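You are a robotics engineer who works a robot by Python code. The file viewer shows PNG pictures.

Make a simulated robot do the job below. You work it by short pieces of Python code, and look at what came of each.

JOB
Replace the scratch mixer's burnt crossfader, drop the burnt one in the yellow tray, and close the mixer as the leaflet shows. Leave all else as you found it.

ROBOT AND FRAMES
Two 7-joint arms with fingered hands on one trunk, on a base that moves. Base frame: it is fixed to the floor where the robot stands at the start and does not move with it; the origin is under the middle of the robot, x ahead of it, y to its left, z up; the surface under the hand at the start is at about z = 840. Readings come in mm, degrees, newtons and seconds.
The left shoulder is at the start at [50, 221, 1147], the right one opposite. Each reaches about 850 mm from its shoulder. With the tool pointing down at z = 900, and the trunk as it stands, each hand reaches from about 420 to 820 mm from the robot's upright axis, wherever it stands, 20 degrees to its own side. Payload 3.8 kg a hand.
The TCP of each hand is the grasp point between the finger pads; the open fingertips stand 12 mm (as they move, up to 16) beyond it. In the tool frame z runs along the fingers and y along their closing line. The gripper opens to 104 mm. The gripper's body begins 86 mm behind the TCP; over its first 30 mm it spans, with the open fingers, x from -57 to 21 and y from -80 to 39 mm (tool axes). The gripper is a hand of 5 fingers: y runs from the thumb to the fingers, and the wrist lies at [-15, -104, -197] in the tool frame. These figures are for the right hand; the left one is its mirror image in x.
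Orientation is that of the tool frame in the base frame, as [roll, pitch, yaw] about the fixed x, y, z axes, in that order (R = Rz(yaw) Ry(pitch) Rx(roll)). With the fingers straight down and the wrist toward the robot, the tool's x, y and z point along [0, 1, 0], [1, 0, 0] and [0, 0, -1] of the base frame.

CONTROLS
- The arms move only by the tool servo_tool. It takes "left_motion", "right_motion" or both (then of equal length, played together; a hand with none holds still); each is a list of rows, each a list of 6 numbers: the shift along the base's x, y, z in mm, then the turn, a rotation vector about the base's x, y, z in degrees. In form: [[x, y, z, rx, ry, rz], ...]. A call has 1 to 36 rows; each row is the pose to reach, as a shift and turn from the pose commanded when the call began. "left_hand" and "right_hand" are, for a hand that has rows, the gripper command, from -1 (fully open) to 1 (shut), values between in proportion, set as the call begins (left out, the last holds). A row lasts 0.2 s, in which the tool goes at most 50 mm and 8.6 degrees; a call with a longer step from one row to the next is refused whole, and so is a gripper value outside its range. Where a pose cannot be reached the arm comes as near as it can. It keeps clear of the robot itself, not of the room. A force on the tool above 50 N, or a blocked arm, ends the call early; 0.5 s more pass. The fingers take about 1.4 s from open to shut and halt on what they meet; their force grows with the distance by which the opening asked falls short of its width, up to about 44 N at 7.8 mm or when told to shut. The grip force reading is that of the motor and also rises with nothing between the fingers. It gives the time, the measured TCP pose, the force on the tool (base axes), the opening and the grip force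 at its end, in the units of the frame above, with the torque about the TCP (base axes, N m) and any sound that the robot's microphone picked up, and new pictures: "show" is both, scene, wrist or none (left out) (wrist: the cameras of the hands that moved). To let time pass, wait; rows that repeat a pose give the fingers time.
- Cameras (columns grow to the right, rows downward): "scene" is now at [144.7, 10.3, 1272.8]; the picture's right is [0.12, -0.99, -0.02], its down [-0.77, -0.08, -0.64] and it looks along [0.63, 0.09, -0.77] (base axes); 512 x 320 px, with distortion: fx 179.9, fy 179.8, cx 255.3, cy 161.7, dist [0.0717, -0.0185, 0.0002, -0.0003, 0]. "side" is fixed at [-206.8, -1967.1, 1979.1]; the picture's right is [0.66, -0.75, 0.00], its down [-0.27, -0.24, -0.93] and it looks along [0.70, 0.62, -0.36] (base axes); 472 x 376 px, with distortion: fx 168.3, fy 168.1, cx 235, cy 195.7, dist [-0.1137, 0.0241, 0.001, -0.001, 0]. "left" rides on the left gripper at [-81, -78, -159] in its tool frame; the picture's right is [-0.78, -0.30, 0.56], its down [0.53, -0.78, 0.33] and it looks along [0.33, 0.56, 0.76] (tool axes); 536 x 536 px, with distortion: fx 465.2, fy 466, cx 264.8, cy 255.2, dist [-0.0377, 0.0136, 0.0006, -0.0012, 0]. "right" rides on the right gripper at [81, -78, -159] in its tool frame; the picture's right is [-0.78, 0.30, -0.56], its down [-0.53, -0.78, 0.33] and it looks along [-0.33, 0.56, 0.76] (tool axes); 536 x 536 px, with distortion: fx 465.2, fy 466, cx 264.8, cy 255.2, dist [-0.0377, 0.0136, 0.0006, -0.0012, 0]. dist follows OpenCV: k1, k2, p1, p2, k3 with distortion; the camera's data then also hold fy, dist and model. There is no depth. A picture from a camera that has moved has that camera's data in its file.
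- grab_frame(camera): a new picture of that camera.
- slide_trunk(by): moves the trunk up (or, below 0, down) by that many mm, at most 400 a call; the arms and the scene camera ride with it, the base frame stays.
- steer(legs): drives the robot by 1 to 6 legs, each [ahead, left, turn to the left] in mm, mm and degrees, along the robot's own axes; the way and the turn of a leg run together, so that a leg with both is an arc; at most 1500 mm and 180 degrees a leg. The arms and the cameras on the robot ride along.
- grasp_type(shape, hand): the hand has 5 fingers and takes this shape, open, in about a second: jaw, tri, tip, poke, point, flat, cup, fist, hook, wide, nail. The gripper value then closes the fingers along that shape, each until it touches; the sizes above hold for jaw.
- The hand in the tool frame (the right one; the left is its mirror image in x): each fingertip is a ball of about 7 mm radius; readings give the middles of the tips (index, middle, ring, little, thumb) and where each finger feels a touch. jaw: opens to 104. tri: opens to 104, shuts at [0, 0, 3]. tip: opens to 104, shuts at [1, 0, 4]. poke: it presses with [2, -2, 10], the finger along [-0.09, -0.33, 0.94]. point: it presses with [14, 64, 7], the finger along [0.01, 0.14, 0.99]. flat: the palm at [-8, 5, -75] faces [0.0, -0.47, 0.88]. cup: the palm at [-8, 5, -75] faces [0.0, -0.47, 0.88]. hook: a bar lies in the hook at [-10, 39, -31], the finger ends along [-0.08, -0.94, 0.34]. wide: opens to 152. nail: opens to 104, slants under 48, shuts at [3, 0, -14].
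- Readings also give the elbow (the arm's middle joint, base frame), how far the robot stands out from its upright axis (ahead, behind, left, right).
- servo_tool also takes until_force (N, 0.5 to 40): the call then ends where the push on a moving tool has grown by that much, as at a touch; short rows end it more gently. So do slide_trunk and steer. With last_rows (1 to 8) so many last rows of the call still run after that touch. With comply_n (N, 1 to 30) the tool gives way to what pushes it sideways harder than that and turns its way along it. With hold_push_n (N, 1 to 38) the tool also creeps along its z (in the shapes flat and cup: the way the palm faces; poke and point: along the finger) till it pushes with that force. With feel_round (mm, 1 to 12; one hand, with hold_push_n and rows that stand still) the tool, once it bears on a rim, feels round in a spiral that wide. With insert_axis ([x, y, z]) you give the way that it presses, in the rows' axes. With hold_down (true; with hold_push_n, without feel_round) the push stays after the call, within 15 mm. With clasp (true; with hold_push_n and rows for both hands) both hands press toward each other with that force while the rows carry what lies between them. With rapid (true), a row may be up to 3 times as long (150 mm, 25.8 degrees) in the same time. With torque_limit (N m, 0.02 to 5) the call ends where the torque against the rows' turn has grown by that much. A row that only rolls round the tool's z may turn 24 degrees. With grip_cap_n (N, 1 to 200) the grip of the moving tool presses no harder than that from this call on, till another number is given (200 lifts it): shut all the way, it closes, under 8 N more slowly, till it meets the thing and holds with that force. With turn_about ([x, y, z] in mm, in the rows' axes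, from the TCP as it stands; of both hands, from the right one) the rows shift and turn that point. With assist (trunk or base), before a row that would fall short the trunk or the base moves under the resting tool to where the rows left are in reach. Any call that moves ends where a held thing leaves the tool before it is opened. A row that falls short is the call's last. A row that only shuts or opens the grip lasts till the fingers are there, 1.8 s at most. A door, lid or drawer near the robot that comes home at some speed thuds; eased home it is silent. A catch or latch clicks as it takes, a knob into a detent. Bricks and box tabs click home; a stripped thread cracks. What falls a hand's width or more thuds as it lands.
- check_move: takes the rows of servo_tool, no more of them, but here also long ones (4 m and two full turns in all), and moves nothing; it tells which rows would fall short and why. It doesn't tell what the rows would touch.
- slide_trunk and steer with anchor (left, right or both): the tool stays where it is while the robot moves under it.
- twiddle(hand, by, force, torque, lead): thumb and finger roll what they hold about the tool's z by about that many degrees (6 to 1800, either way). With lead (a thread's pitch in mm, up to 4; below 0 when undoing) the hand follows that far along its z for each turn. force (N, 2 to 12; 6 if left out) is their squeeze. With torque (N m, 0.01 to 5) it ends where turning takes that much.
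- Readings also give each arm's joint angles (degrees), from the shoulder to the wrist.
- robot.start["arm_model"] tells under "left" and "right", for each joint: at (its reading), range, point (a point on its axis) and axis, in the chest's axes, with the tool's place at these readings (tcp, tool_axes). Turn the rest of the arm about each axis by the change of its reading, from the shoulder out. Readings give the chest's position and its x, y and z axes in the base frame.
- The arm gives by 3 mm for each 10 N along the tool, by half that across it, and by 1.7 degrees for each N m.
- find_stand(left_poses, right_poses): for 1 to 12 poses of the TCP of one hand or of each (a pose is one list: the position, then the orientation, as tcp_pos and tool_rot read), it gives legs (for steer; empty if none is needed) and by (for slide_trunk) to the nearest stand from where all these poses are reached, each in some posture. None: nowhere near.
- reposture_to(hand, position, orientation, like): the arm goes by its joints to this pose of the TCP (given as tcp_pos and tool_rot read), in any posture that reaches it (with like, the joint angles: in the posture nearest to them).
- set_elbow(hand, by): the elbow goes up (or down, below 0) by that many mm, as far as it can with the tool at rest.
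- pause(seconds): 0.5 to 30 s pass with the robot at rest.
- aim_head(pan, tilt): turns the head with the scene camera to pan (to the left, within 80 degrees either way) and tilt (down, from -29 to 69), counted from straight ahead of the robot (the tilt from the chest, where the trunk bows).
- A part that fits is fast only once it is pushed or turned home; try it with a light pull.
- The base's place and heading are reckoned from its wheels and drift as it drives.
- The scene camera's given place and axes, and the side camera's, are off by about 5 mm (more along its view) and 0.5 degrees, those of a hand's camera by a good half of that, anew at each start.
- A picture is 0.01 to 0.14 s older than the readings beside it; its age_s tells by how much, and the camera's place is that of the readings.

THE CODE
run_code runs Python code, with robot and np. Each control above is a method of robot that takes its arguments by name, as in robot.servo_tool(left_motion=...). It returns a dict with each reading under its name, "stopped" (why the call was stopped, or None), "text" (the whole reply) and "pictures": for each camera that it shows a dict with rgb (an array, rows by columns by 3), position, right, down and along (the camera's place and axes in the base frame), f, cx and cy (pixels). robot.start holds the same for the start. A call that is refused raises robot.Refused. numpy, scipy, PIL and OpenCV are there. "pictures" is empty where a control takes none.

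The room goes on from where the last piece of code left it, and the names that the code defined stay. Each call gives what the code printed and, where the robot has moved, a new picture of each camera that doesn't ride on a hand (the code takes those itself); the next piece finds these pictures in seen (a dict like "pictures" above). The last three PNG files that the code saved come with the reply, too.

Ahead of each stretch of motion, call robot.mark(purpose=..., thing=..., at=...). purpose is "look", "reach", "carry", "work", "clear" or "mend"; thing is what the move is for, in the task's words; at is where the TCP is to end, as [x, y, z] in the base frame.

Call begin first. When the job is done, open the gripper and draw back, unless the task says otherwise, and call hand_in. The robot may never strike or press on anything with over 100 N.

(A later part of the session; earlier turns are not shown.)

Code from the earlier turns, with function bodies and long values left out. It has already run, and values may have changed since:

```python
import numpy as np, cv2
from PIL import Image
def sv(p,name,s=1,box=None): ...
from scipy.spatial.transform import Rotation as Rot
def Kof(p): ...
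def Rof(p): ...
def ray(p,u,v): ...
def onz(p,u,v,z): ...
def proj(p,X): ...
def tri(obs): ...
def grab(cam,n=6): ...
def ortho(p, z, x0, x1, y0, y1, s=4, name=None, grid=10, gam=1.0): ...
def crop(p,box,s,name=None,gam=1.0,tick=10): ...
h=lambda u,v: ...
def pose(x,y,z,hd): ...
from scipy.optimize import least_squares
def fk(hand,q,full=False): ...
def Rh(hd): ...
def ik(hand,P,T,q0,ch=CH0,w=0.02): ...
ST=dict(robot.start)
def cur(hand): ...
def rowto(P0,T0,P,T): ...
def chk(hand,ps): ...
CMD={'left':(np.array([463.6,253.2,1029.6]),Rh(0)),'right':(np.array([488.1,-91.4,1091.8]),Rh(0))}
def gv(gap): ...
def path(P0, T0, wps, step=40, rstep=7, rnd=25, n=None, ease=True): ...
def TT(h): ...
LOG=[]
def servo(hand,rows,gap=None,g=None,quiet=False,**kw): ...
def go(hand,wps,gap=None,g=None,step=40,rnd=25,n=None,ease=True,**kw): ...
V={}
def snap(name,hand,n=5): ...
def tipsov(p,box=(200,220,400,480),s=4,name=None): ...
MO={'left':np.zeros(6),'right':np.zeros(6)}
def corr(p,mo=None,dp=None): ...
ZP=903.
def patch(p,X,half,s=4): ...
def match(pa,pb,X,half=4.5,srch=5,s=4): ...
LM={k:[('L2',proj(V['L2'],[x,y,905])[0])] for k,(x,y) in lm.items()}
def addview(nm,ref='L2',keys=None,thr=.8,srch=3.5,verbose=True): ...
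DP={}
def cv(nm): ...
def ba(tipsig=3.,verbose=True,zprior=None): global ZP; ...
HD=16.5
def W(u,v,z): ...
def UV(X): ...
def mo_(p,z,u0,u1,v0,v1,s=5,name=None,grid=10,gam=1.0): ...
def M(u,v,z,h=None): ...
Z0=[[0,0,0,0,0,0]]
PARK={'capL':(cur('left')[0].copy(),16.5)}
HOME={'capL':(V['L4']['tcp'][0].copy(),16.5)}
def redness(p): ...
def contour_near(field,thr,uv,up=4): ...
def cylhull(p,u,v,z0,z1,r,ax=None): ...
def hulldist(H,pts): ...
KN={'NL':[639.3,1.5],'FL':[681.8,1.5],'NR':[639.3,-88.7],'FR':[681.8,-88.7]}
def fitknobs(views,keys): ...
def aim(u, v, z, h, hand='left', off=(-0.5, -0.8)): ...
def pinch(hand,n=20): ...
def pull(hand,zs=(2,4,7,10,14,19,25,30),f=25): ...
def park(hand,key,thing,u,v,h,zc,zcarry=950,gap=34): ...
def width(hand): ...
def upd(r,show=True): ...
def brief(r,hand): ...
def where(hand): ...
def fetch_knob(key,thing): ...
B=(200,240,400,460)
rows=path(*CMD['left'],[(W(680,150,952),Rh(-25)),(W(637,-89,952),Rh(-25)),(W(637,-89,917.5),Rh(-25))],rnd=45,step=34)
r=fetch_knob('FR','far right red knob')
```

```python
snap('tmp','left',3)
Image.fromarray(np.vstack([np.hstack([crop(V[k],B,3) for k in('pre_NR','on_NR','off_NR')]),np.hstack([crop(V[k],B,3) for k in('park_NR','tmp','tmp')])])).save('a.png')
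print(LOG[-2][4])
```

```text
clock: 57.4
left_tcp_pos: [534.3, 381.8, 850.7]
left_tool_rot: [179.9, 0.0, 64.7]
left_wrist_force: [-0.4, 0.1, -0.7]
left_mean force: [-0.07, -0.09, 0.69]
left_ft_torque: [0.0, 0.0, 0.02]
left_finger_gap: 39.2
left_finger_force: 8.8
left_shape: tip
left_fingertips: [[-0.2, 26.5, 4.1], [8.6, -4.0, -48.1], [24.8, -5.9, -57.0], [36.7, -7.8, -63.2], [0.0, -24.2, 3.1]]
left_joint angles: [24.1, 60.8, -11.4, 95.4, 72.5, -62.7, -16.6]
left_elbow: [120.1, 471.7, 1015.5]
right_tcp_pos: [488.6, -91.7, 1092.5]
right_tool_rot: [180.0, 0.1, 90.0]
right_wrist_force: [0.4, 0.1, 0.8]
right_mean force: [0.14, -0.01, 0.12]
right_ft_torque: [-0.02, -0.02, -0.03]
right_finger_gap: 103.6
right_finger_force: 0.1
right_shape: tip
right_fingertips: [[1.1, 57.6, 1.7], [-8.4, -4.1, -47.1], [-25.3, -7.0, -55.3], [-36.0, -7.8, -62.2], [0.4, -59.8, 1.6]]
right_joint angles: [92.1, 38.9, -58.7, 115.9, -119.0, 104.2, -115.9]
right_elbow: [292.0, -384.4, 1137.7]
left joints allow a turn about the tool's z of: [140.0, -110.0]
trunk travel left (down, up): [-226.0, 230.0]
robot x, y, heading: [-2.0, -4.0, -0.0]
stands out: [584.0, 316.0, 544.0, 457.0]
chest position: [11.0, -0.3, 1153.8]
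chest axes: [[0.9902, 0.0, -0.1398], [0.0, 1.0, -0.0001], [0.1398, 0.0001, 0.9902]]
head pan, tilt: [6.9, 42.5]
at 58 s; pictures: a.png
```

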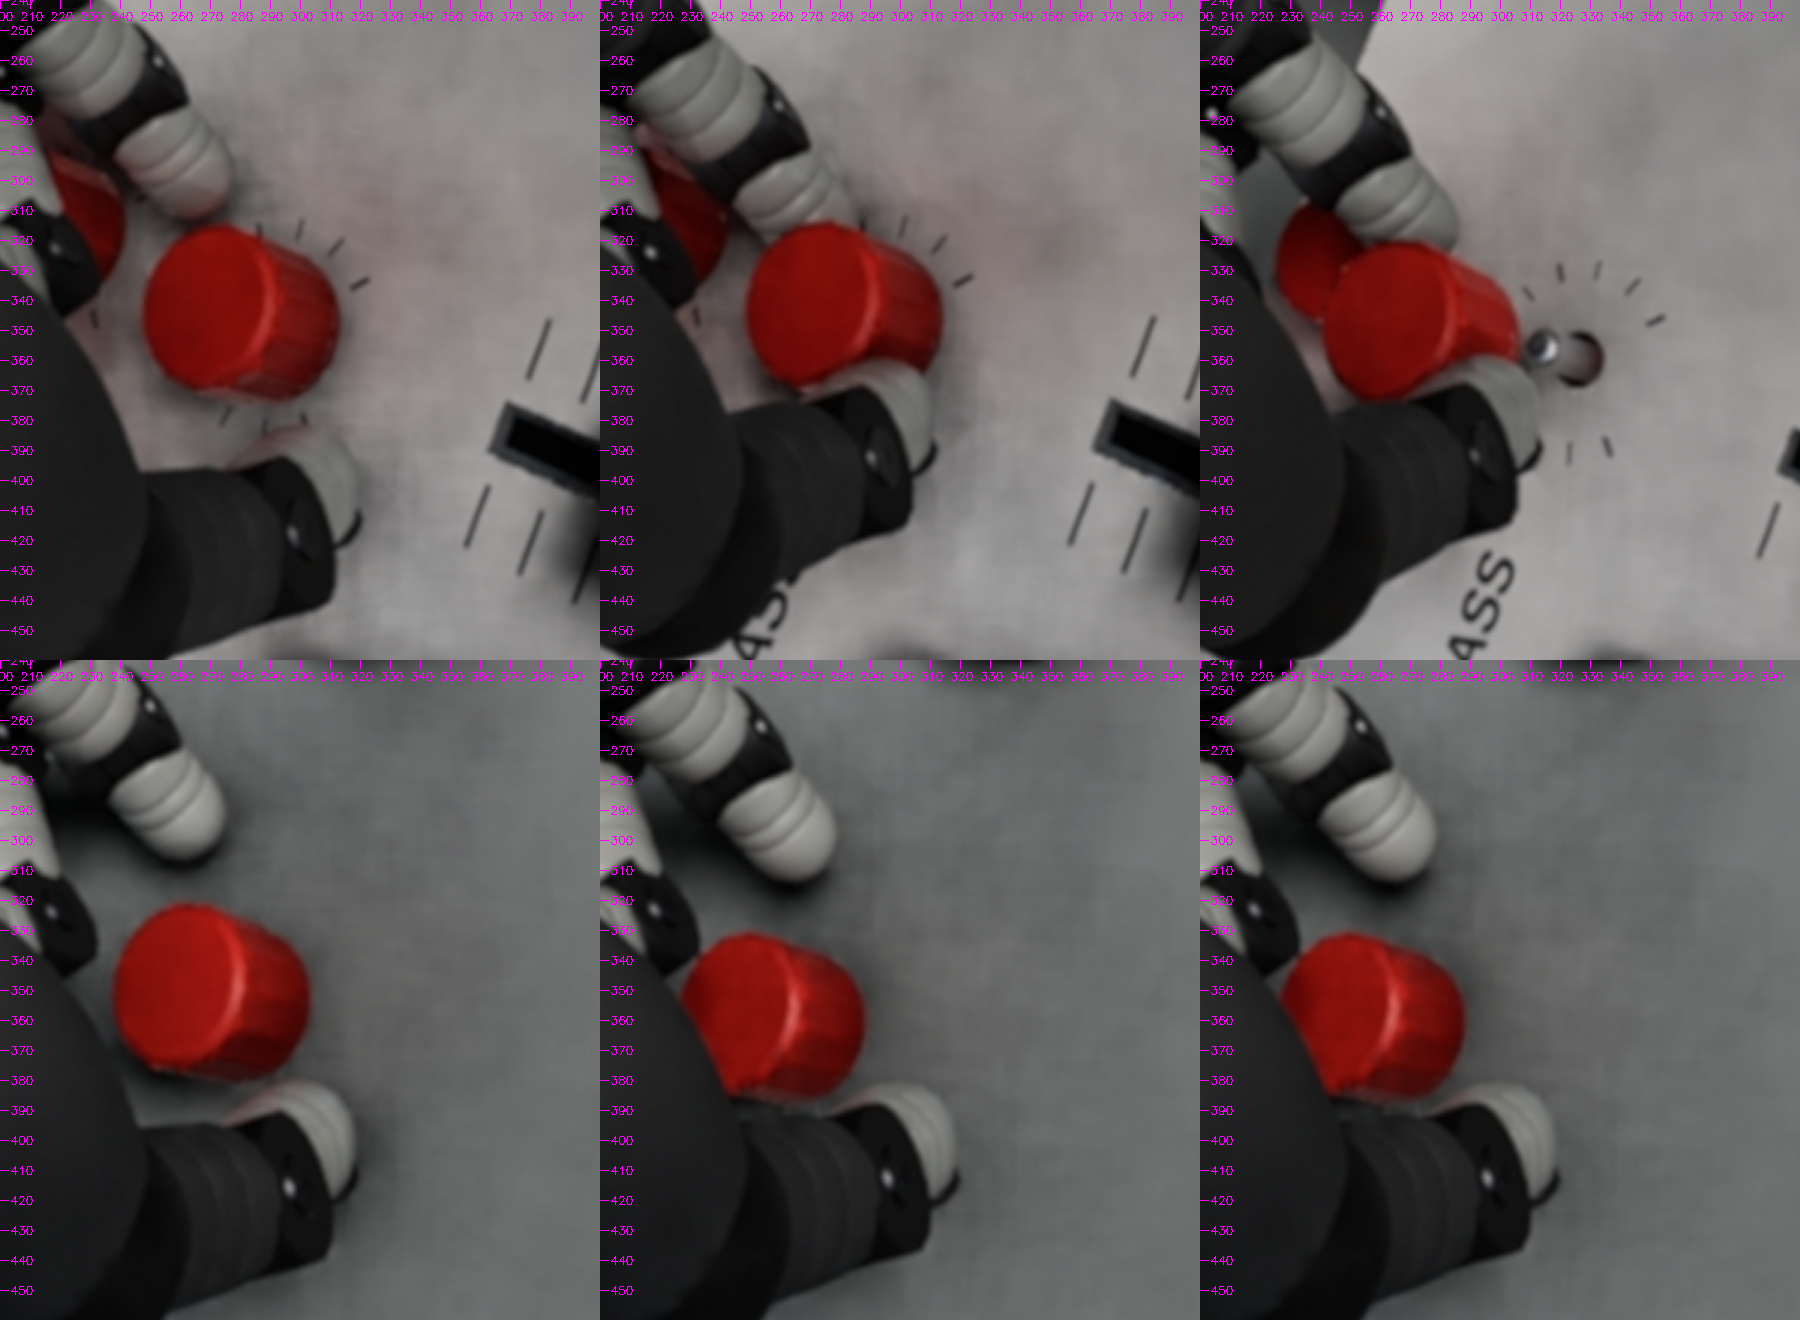

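```python
def fitone(view,uv0,z0=None,H=16.6,r=11.,freez=False,seed=None):
    p=cv(view);c=contour_near(redness(p),.35,seed if seed is not None else proj(p,W(uv0[0],uv0[1],z0+10))[0])
    if c is None: return None
    if freez: f=lambda x:hulldist(cylhull(p,x[0],x[1],x[2],x[2]+H,r),c);x0=[*uv0,z0]
    else: f=lambda x:hulldist(cylhull(p,x[0],x[1],z0,z0+H,r),c);x0=list(uv0)
    s=least_squares(f,x0,loss='soft_l1',f_scale=.5,diff_step=1e-5);s=least_squares(f,s.x,loss='cauchy',f_scale=.4,diff_step=1e-5)
    return s.x,round(float(np.median(abs(s.fun))),2)
def intool(view,X):
    P,T=V[view]['tcp'];return (T.T@(X-P)).round(1)
for v,uv in(('park_NL',(620,150)),('park_FL',(680,150)),('park_NR',(620,218)),('tmp',(622,225))):
    for fz in(False,True):
        x,e=fitone(v,uv,839.5,freez=fz);print(v,x.round(1),e,'tool',intool(v,W(x[0],x[1],x[2] if fz else 839.5)))
for k in('NL','FL','NR'):
    for v,z in(('pre_',903.5),('on_',903.5),('off_',933.5)):
        x,e=fitone(v+k,KN[k],z);print(v+k,x.round(1),e,'tool',intool(v+k,W(*x,z)))
sv(V['tmp'],'a.png',2);S=grab('scene');crop(S,(110,100,230,180),10,'b.png')
```

```text
park_NL [619.1 150.6] 0.29 tool [-1.6 -0.5 13. ]
park_NL [618.4 150.6 840.6] 0.26 tool [-2.1 -1.  11.9]
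park_FL [679.5 148.4] 0.49 tool [-1.1  0.4 12.6]
park_FL [677.9 148.3 841.9] 0.32 tool [-2.2 -0.8 10.2]
park_NR [622.7 219.5] 0.38 tool [ 5.1 -2.  11.2]
park_NR [621.5 219.4 841.3] 0.26 tool [ 4.3 -2.9  9.4]
tmp [632.4 225.5] 0.37 tool [15.7  2.  19.1]
tmp [631.1 225.4 841.5] 0.28 tool [14.8  1.1 17.1]
pre_NL [638.4   0.9] 0.26 tool [-1.5  0.4 14.2]
on_NL [638.3   1. ] 0.39 tool [-1.4 -0.2 14.2]
off_NL [637.4   1.9] 1.28 tool [-1.1 -1.1 13.5]
pre_FL [679.1   0.1] 0.27 tool [-1.5 -0.2 13.3]
on_FL [679.2   0.1] 0.32 tool [-0.1  0.7 13.8]
off_FL [678.5  -0.8] 0.37 tool [-0.1 -0.7 14.7]
pre_NR [637.5 -89. ] 0.34 tool [ 0.7  0.3 13.2]
on_NR [639.1 -87.5] 0.47 tool [ 1.1  0.2 13.3]
off_NR [641.2 -85. ] 1.65 tool [ 5.2 -0.9 12.9]
at 58 s; pictures: a.png, b.png
```

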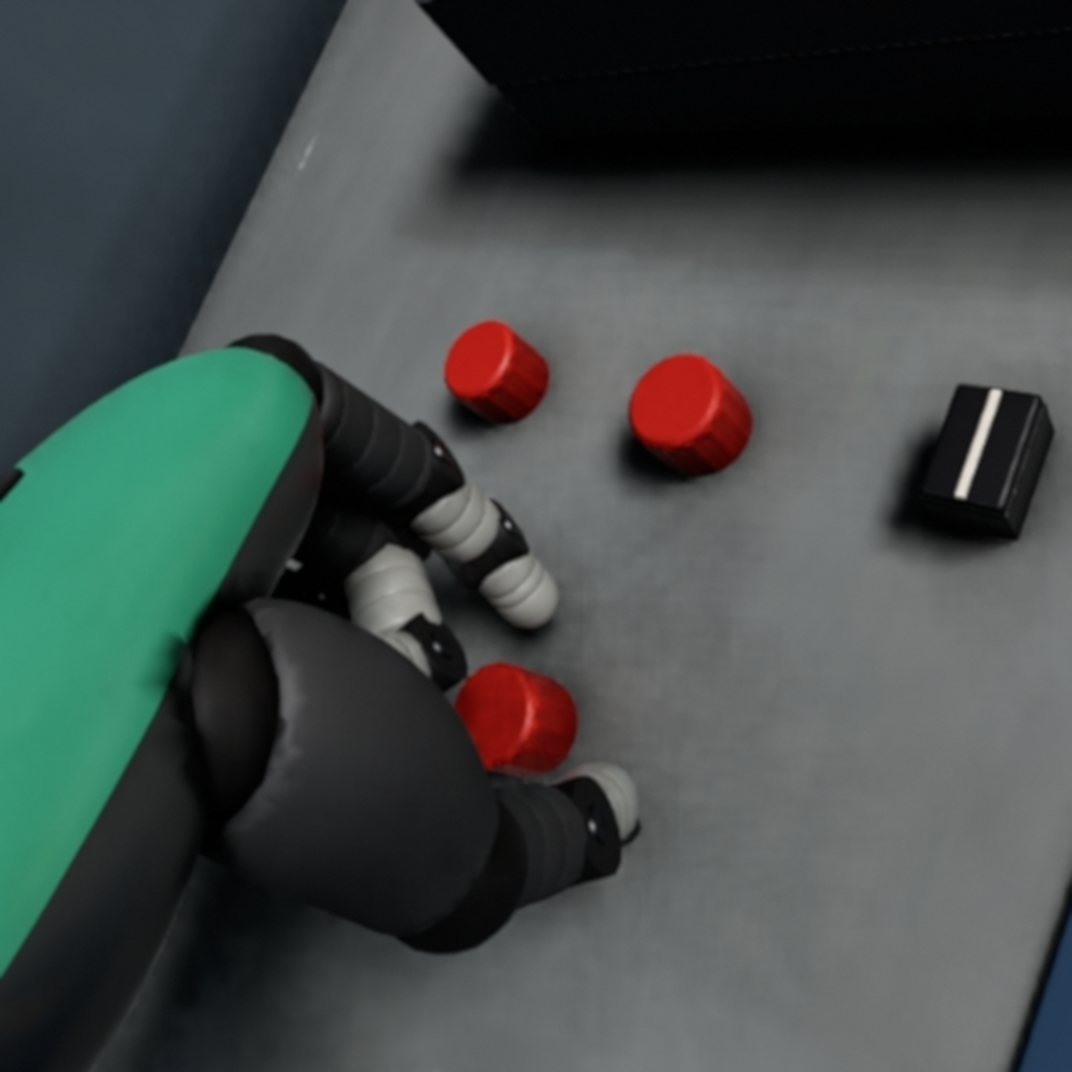

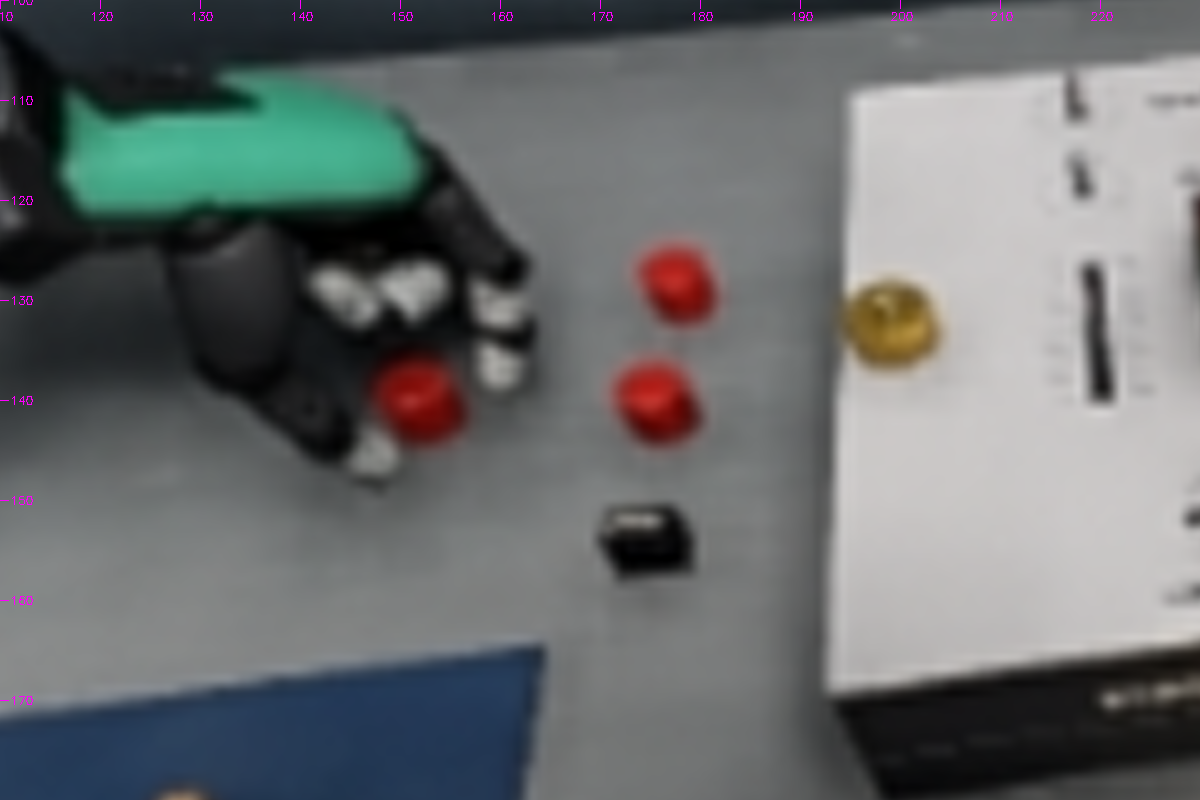

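```python
CT={}
def camtool(hand):
    ps=[];Rs=[]
    for k,p in V.items():
        if p['hand']==hand: P,T=p['tcp'];ps.append(T.T@(p['position']-P));Rs.append(Rof(p)@T)
    Uu,_,Vt=np.linalg.svd(np.mean(Rs,0));CT[hand]=(np.mean(ps,0),Uu@Vt);return np.mean(ps,0).round(2),np.std(ps,0).round(2)
print(camtool('left'))
def at_pose(p,P,T):
    # the picture with the (corrected) camera put on a given tool pose
    q=dict(p);c,R=CT[p['hand']];q['position']=P+T@c;q['right'],q['down'],q['along']=R@T.T;q['tcp']=(P,T);return corr(q)
def tool_of(q):
    # tool pose that a corrected camera pose implies
    e=at_pose(q,np.zeros(3),np.eye(3));T=Rof(q).T@Rof(e);return q['position']-T@e['position'],T
def knob_in_tool(view,zb=14.,freez=False,H=16.6,r=11.):
    # level tool at origin looking along heading HD: u = tool y, v = +tool x
    p=at_pose(V[view],np.zeros(3),Rh(HD));c=contour_near(redness(p),.35,proj(p,W(0,0,2))[0])
    if freez: f=lambda x:hulldist(cylhull(p,x[0],x[1],x[2],x[2]+H,r),c);x0=[.1,.1,-zb]
    else: f=lambda x:hulldist(cylhull(p,x[0],x[1],-zb,-zb+H,r),c);x0=[.1,.1]
    g=lambda x:f(x-100);s=least_squares(g,np.array(x0)+100,loss='soft_l1',f_scale=.5,diff_step=1e-5);s=least_squares(g,s.x,loss='cauchy',f_scale=.3,diff_step=1e-5)
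    x=s.x-100;return np.array([x[1],x[0],-x[2] if freez else zb])
for k in('NL','FL','NR'):
    for v in('pre_','on_','off_','park_'): print(v+k,knob_in_tool(v+k).round(1),knob_in_tool(v+k,freez=True).round(1))
for k in('pre_NL','on_NL','off_NL','pre_FL','on_FL','off_FL','pre_NR','on_NR','off_NR'): addview(k,verbose=False)
ba(verbose=False);print(ZP,MO['left'].round(2))
for k in DP:
    P,T=tool_of(cv(k));print(k,len([1 for l in LM.values() for o in l if o[0]==k]),'vision',UV(P).round(1),'read',UV(V[k]['tcp'][0]).round(1),Rot.from_matrix(T).as_euler('xyz',degrees=True).round(2))
fitknobs(['L0','L2','L3','L5','L9'],list(KN))
```

```text
(array([ -80.81,  -79.7 , -158.02]), array([0.95, 0.76, 0.51]))
pre_NL [-1.   0.2 14. ] [-1.2  0.  13.7]
on_NL [-1.  -0.4 14. ] [-1.4 -0.9 13.1]
off_NL [-1.  -0.4 14. ] [-1.9 -1.4 12.2]
park_NL [-0.9 -0.1 14. ] [-2.1 -1.4 11.6]
pre_FL [ 0.6 -0.5 14. ] [ 0.4 -0.7 13.5]
on_FL [ 0.7 -0.1 14. ] [-0.1 -0.9 12.4]
off_FL [ 1.1  0.  14. ] [-0.1 -1.1 12. ]
park_FL [ 0.9  0.7 14. ] [-0.6 -0.7 10.7]
pre_NR [ 1.3 -0.1 14. ] [ 0.6 -0.7 12.6]
on_NR [ 0.7  0.2 14. ] [-0.2 -0.8 12.1]
off_NR [ 8.   3.5 14. ] [4.8 0.1 6.4]
park_NR [ 6.3 -0.3 14. ] [ 4.8 -1.8 10.7]
904.0828622132931 [-1.94 -2.13  2.16  0.12  0.07 -0.28]
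L0 18 vision [ 516.9  112.1 1029.2] read [ 516.3  111.1 1029.6] [-179.97   -0.02   90.01]
L2 26 vision [569.3   1.5 974.8] read [568.6   1.1 974.6] [-179.98    0.21  106.38]
L3 18 vision [570.6   2.9 915.3] read [571.    2.6 915.8] [-179.96    0.22  106.29]
L4 19 vision [570.7   2.9 915.6] read [571.2   2.6 916. ] [-179.98    0.23  106.32]
L5 22 vision [570.3   2.8 946.3] read [571.6   1.5 945.4] [179.98   0.22 106.36]
L9 17 vision [639.6   2.  939.5] read [639.8   2.1 940.3] [179.99  -0.33  65.18]
off_FL 9 vision [679.3  -0.8 947.3] read [679.1  -1.2 948.2] [179.91   0.14  65.17]
off_NL 14 vision [638.8   1.4 946.9] read [638.9   2.  947. ] [179.89  -0.05  65.27]
off_NR 5 vision [638.  -89.4 947. ] read [638.4 -89.5 946.4] [179.87  -0.04  64.75]
on_FL 11 vision [679.7   0.5 916.8] read [678.7   0.7 917.3] [-179.95    0.22   65.25]
on_NL 14 vision [638.8   1.6 917.2] read [639.4   2.  917.7] [179.91  -0.01  65.25]
on_NR 6 vision [637.7 -89.4 916.8] read [638.2 -88.2 916.8] [179.89  -0.09  64.85]
pre_FL 11 vision [679.6   0.2 917.3] read [680.2   1.1 916.8] [179.96   0.21  65.16]
pre_NL 15 vision [638.5   1.9 917.2] read [639.1   2.3 917.7] [179.96  -0.01  65.22]
pre_NR 5 vision [637.1 -90.  917.3] read [636.8 -89.2 916.7] [179.96  -0.06  64.7 ]
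z0,z1,r [904.93 921.43  10.94] ZP 904.08 med 0.29
NL [636.91   0.35]
FL [678.94   0.33]
NR [636.89 -89.71]
FR [679.03 -89.72]
at 58 s; pictures: none, as the robot has not moved
```

```python
PARK['NR']=(W(631.8,225.4,854),-25)
def centre_on_knob(hand,nm,zb,tol=.6):
    snap(nm,hand,3);k=knob_in_tool(nm,zb);d=np.array([k[0]+.6,k[1]+.2,0]);print('knob in tool',k.round(1))
    if abs(d[0])>tol or abs(d[1])>1.5:
        s=CMD[hand][1]@d; r=servo(hand,[[s[0],s[1],0,0,0,0]],quiet=True)
        snap(nm,hand,3);k=knob_in_tool(nm,zb);print('  now',k.round(1))
    return k
key='FR';thing='far right red knob'
robot.mark(purpose='reach',thing=thing,at=list(M(*KN[key],918.5)))
P=UV(CMD['left'][0])
r=go('left',[M(P[0],P[1],952),aim(679.5,-89.2,952,-25),aim(679.5,-89.2,918.5,-25)],rnd=45,step=34); assert not r['stopped'],r['text']
k=centre_on_knob('left','pre_FR',14.5)
crop(V['pre_FR'],B,4,'a.png')
```

```text
l t 62.2 uvz [680.9 -89.3 919.4] rot [179.9, -0.1, 64.6] F [-0.4, 0.1, -0.2] M [-0.01, 0.03, 0.0] gap 33.7 gf 0.1 touch []
knob in tool [-0.5 -1.3 14.5]
at 62 s; pictures: scene, side, a.png
```

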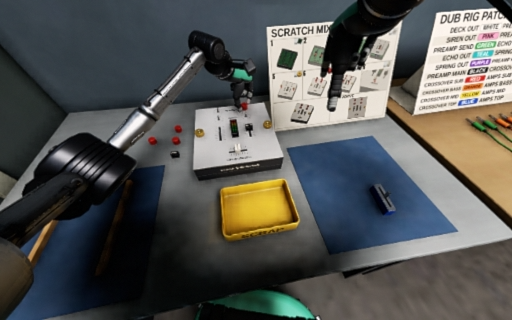

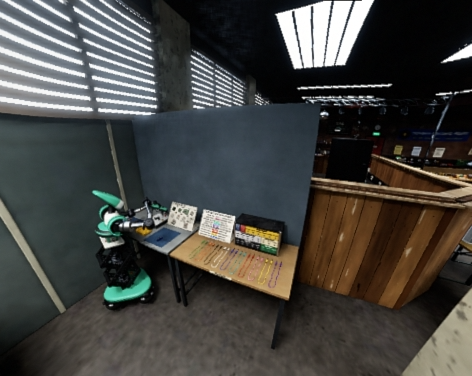

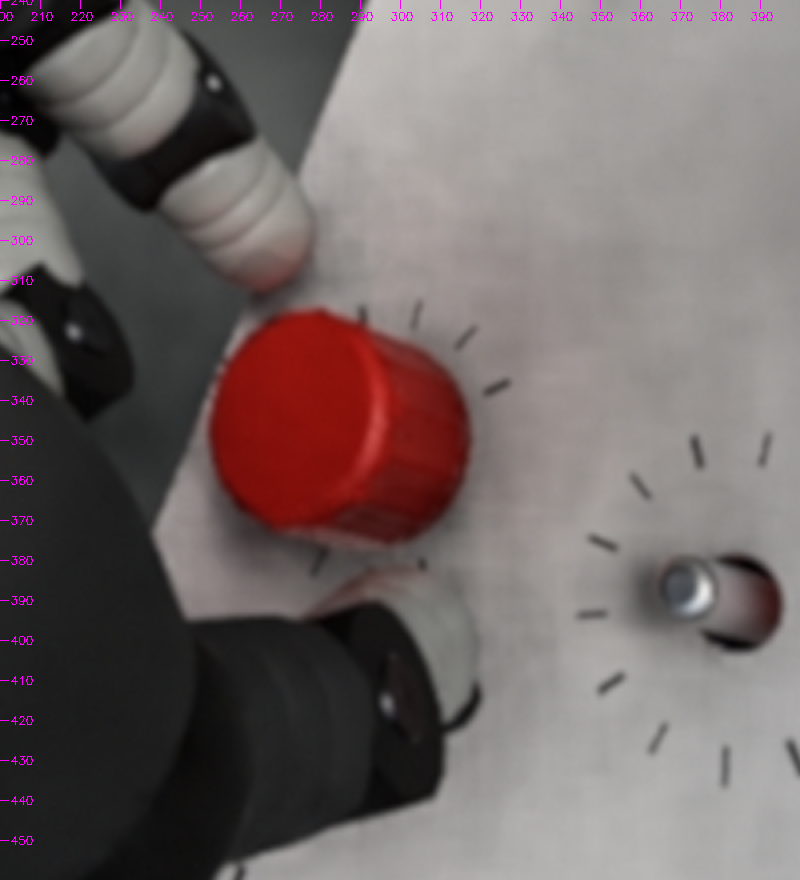

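```python
robot.mark(purpose='work',thing=thing,at=list(M(*KN[key],948)))
r=pinch('left',16); HOME[key]=(cur('left')[0].copy(),-25); snap('on_FR','left',3); print(knob_in_tool('on_FR',14.5))
assert 19<width('left')<25
r=pull('left'); snap('off_FR','left',3); print(knob_in_tool('off_FR',14.5))
Image.fromarray(np.hstack([crop(V[k],B,3) for k in('on_FR','off_FR')])).save('a.png')
sv(V['off_FR'],'b.png',2)
```

```text
l t 63.7 uvz [680.  -88.8 917.4] rot [179.8, -0.2, 64.8] F [0.13, -0.05, 0.14] M [0.01, -0.05, 0.04] gap 16.2 gf 16.0 touch [[-1.0, 10.5, 4.0], [-0.2, -11.1, 1.6]]
[-0.15379695 -0.22807966 14.5       ]
l t 65.7 uvz [679.8 -89.5 949.2] rot [179.9, -0.1, 64.7] F [0.5, 0.6, 0.2] M [0.01, 0.02, 0.01] gap 16.5 gf 16.2 touch [[-2.3, 11.1, 3.9], [0.1, -10.7, 1.8]]
   > heard: pop
[-0.40540332  0.13114823 14.5       ]
at 66 s; pictures: scene, side, a.png, b.png
```

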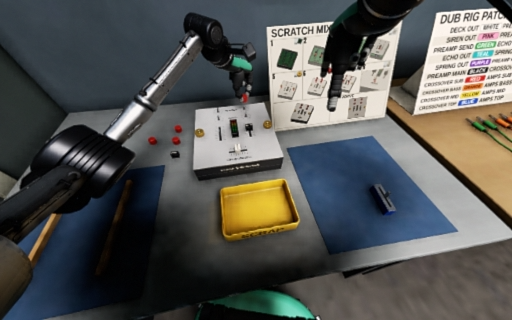

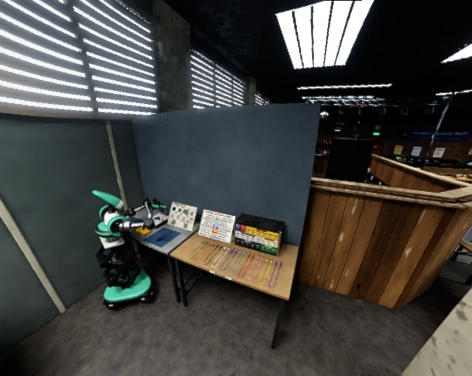

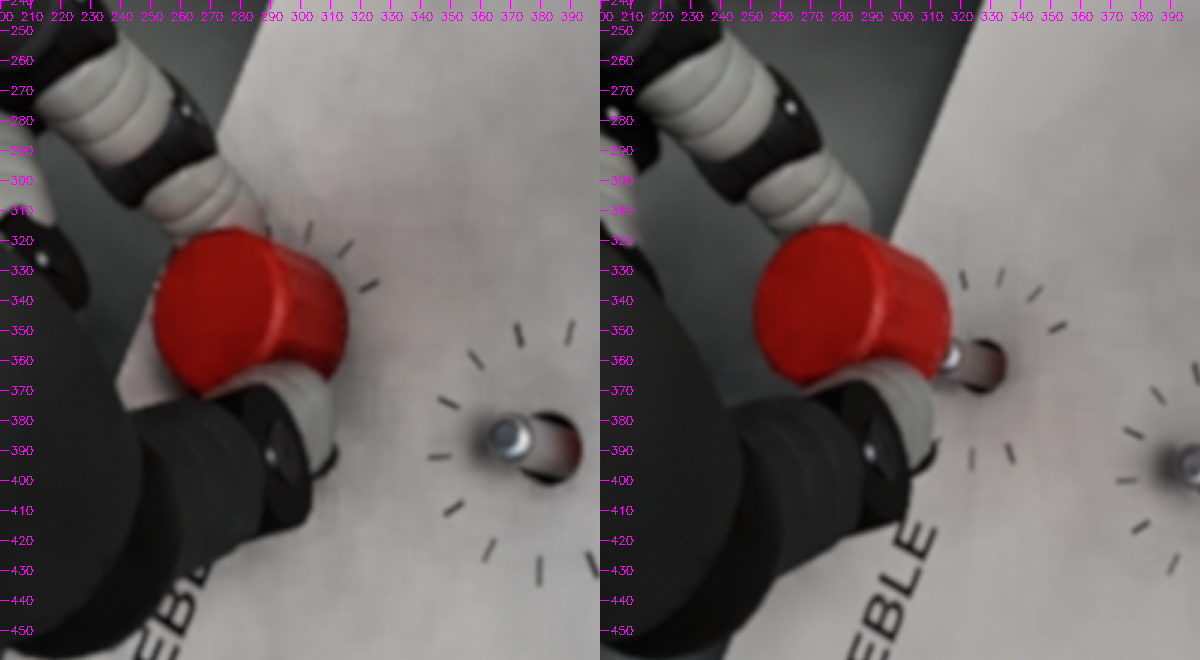

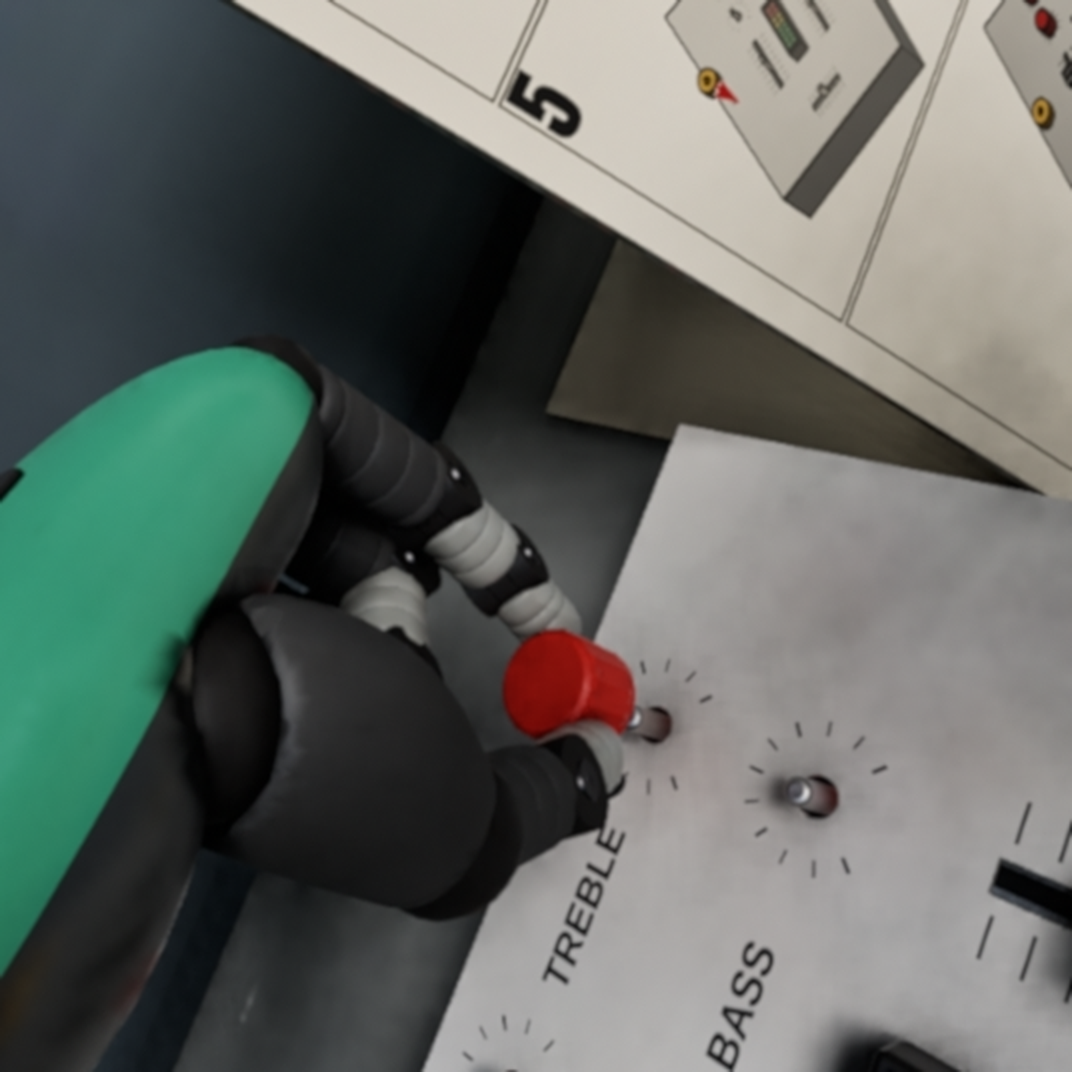

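```python
park('left','FR','far right red knob',697,215,-25,854.5,gap=36)
print(knob_in_tool('park_FR',14.5))
def gold(p):
    I=p['rgb'].astype(np.float32); return (np.minimum(I[...,0],I[...,1]*1.3)-I[...,2])/(I.sum(2)/3+20)
for k in('pre_FR','on_FR','off_FR'): addview(k,verbose=False)
ba(verbose=False);print(ZP,MO['left'].round(2))
ob=[]
for v in('L0','L6','L7','L8'):
    p=cv(v);c=contour_near(gold(p),.4,proj(p,W(566,61,ZP+10))[0]);ob.append((p,c))
    f=lambda x:hulldist(cylhull(p,x[0],x[1],ZP,ZP+x[2],x[3]),c)
    s=least_squares(f,[572,61,10,13],loss='soft_l1',f_scale=.5,diff_step=1e-5);print(v,s.x.round(1),np.median(abs(s.fun)).round(2))
a=mo_(cv('L6'),ZP+11,545,605,30,90,10);b=mo_(cv('L0'),ZP+11,545,605,30,90,10)
Image.fromarray(np.hstack([a,b,crop(V['L6'],(365,60,485,180),5)])).save('a.png')
```

```text
l t 70.8 uvz [696.7 215.1 854. ] rot [179.7, -0.1, 64.8] F [-0.5, 0.0, 2.2] M [-0.02, -0.02, 0.01] gap 16.7 gf 15.8 touch [[-2.5, 10.8, 4.6], [-1.7, -11.5, 2.2]]
   > stopped in row 8 (left hand): the force on the tool changed by as much as was asked; the commanded pose now lies on the row's line, as far along as the tool got
[-0.84407605  0.45697948 14.5       ]
904.1726856711358 [-1.91 -2.16  2.1   0.13  0.09 -0.24]
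L0 [574.4  59.5  10.1  12.9] 0.21
L6 [575.5  59.8  10.8  13.2] 0.37
L7 [574.1  59.6  11.1  13.1] 0.41
L8 [574.   59.5  11.2  13.1] 0.42
at 72 s; pictures: scene, side, a.png
```

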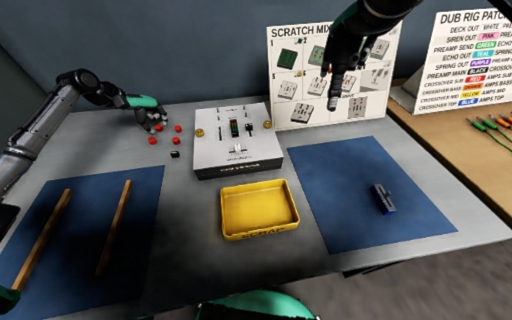

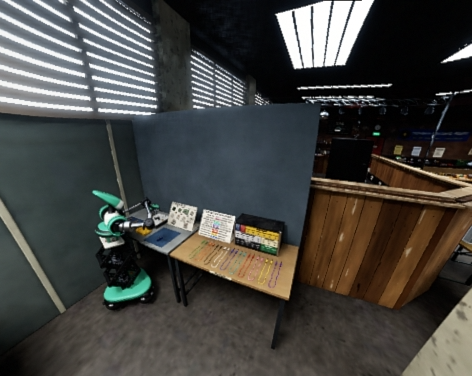

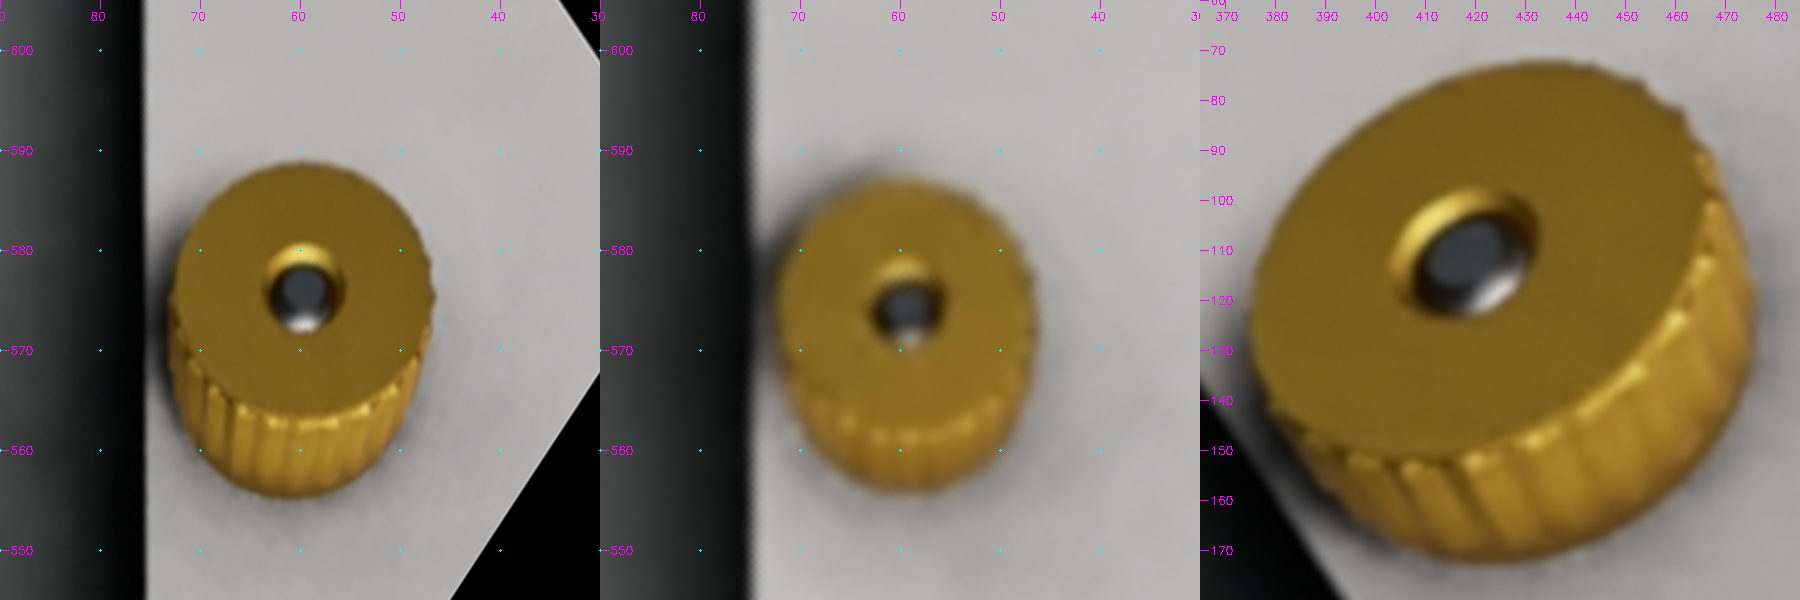

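```python
def cyl_in_tool(view,zb,field=gold,thr=.4,H=11.,r=13.,freez=False,seed=(0,0,-6)):
    p=at_pose(V[view],np.zeros(3),Rh(HD));c=contour_near(field(p),thr,proj(p,W(seed[0]+7,seed[1]-5,-zb+H))[0])
    if freez: f=lambda x:hulldist(cylhull(p,x[0],x[1],x[2],x[2]+H,r),c);x0=[.1,.1,-zb]
    else: f=lambda x:hulldist(cylhull(p,x[0],x[1],-zb,-zb+H,r),c);x0=[.1,.1]
    g=lambda x:f(x-100);s=least_squares(g,np.array(x0)+100,loss='soft_l1',f_scale=.5,diff_step=1e-5);s=least_squares(g,s.x,loss='cauchy',f_scale=.3,diff_step=1e-5)
    x=s.x-100;return np.array([x[1],x[0],-x[2] if freez else zb])
NUT={'L':(574.3,59.8)}
robot.mark(purpose='reach',thing='left thumb nut',at=list(M(*NUT['L'],916)))
P=UV(CMD['left'][0])
r=go('left',[M(P[0],P[1],945),aim(*NUT['L'],945,0),aim(*NUT['L'],921,0)],rnd=45,step=34,gap=40); assert not r['stopped'],r['text']
snap('pre_nutL','left',3);print(cyl_in_tool('pre_nutL',17.5),cyl_in_tool('pre_nutL',17.5,freez=True))
addview('pre_nutL');ba(verbose=False);print(UV(tool_of(cv('pre_nutL'))[0]),ZP)
crop(V['pre_nutL'],B,4,'a.png')
```

```text
l t 75.2 uvz [575.1  59.1 921.5] rot [180.0, 0.1, 90.2] F [-0.4, 0.5, 0.1] M [0.0, 0.01, 0.0] gap 39.1 gf 0.1 touch []
[ 0.29972809 -0.84604054 17.5       ] [-0.28730854 -1.41525914 16.16409863]
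pre_nutL [('T', 0.97, [-1.9, -0.1]), ('EB', 0.97, [-2.0, 0.0]), ('E', 0.97, [-2.0, 0.2]), ('B', 0.95, [-1.8, -0.0]), ('SS', 0.97, [-1.7, 0.1]), ('tkLfl', 0.97, [-1.5, -0.3]), ('tkLfr', 0.98, [-1.5, -0.3]), ('tkLnl', 0.98, [-1.2, -0.1]), ('tkLnr', 0.97, [-1.2, -0.1]), ('slLn', 0.94, [-1.2, -0.1]), ('tkRfl', 0.98, [-1.5, 0.2]), ('tkL3', 0.97, [-1.3, -0.3])]
[575.31333166  59.45251135 920.40326569] 904.0754456476368
at 75 s; pictures: scene, side, a.png
```

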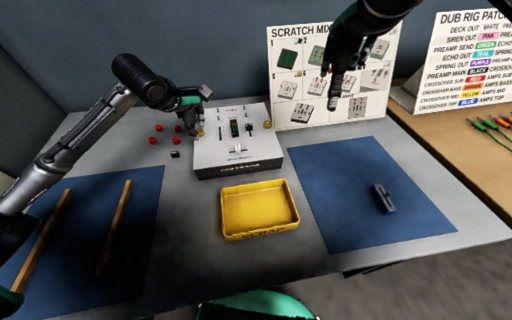

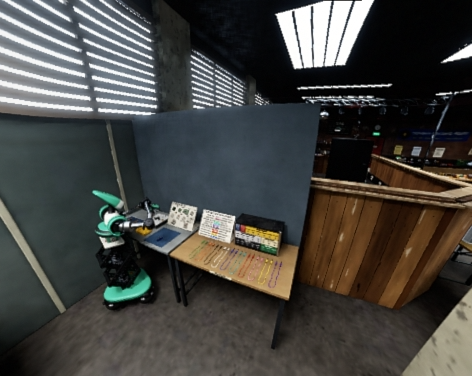

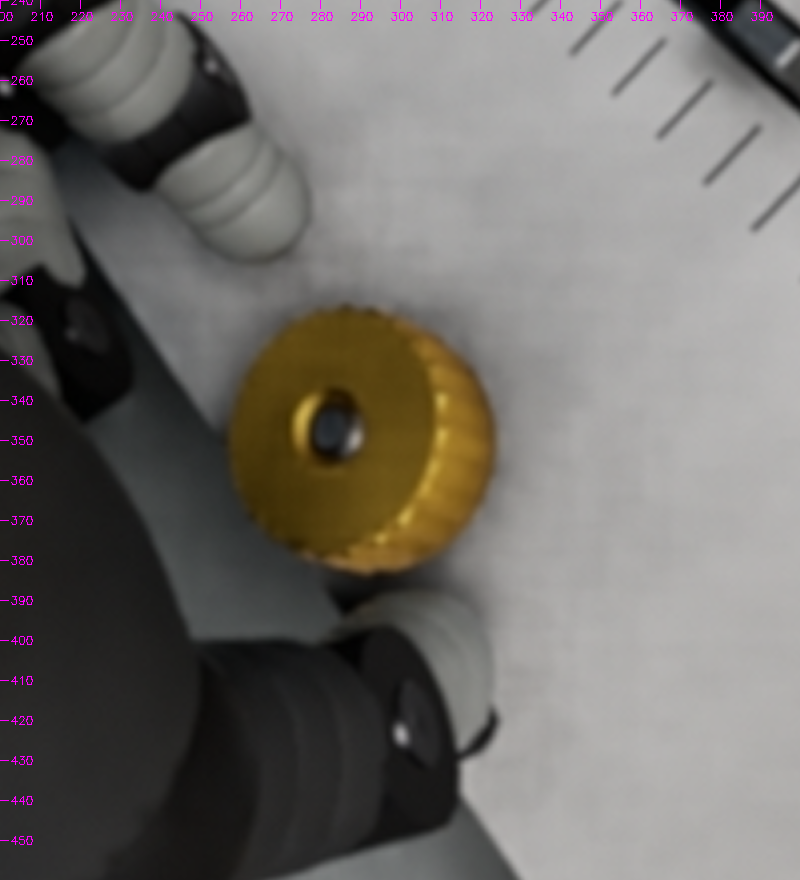

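```python
def nudge(hand,dt,**kw):
    s=CMD[hand][1]@np.array(dt,float); return servo(hand,[[s[0],s[1],s[2],0,0,0]],**kw)
r=nudge('left',[0.2,-0.8,4.4])
snap('n0','left',3);print(cyl_in_tool('n0',12,freez=True))
def tw(hand,**kw):
    r=robot.twiddle(hand=hand,**kw);upd(r,False);brief(r,hand);CMD[hand]=cur(hand);LOG.append((hand,'tw',kw,r['text']));return r
robot.mark(purpose='work',thing='left thumb nut',at=list(M(*NUT['L'],926)))
r=tw('left',by=-720,force=8,lead=-1.0)
snap('n1','left',3);print(cyl_in_tool('n1',12,freez=True))
Image.fromarray(np.hstack([crop(V[k],B,4) for k in('n0','n1')])).save('a.png')
```

```text
l t 75.7 uvz [574.3  58.4 915.8] rot [180.0, 0.1, 90.2] F [0.0, -0.1, 0.3] M [0.01, -0.01, -0.02] gap 39.1 gf 0.0 touch []
[ 0.20277956 -0.41422101 11.31828037]
l t 138.2 uvz [574.8  60.  919.8] rot [-180.0, 0.5, 90.1] F [0.26, 0.02, 0.11] M [0.0, -0.01, -0.02] gap 24.1 gf 0.2 touch []
   > fingers rolled: -720.0
   > strokes: 6
[-1.01754348 -1.41224256 12.19889569]
at 138 s; pictures: scene, side, a.png
```

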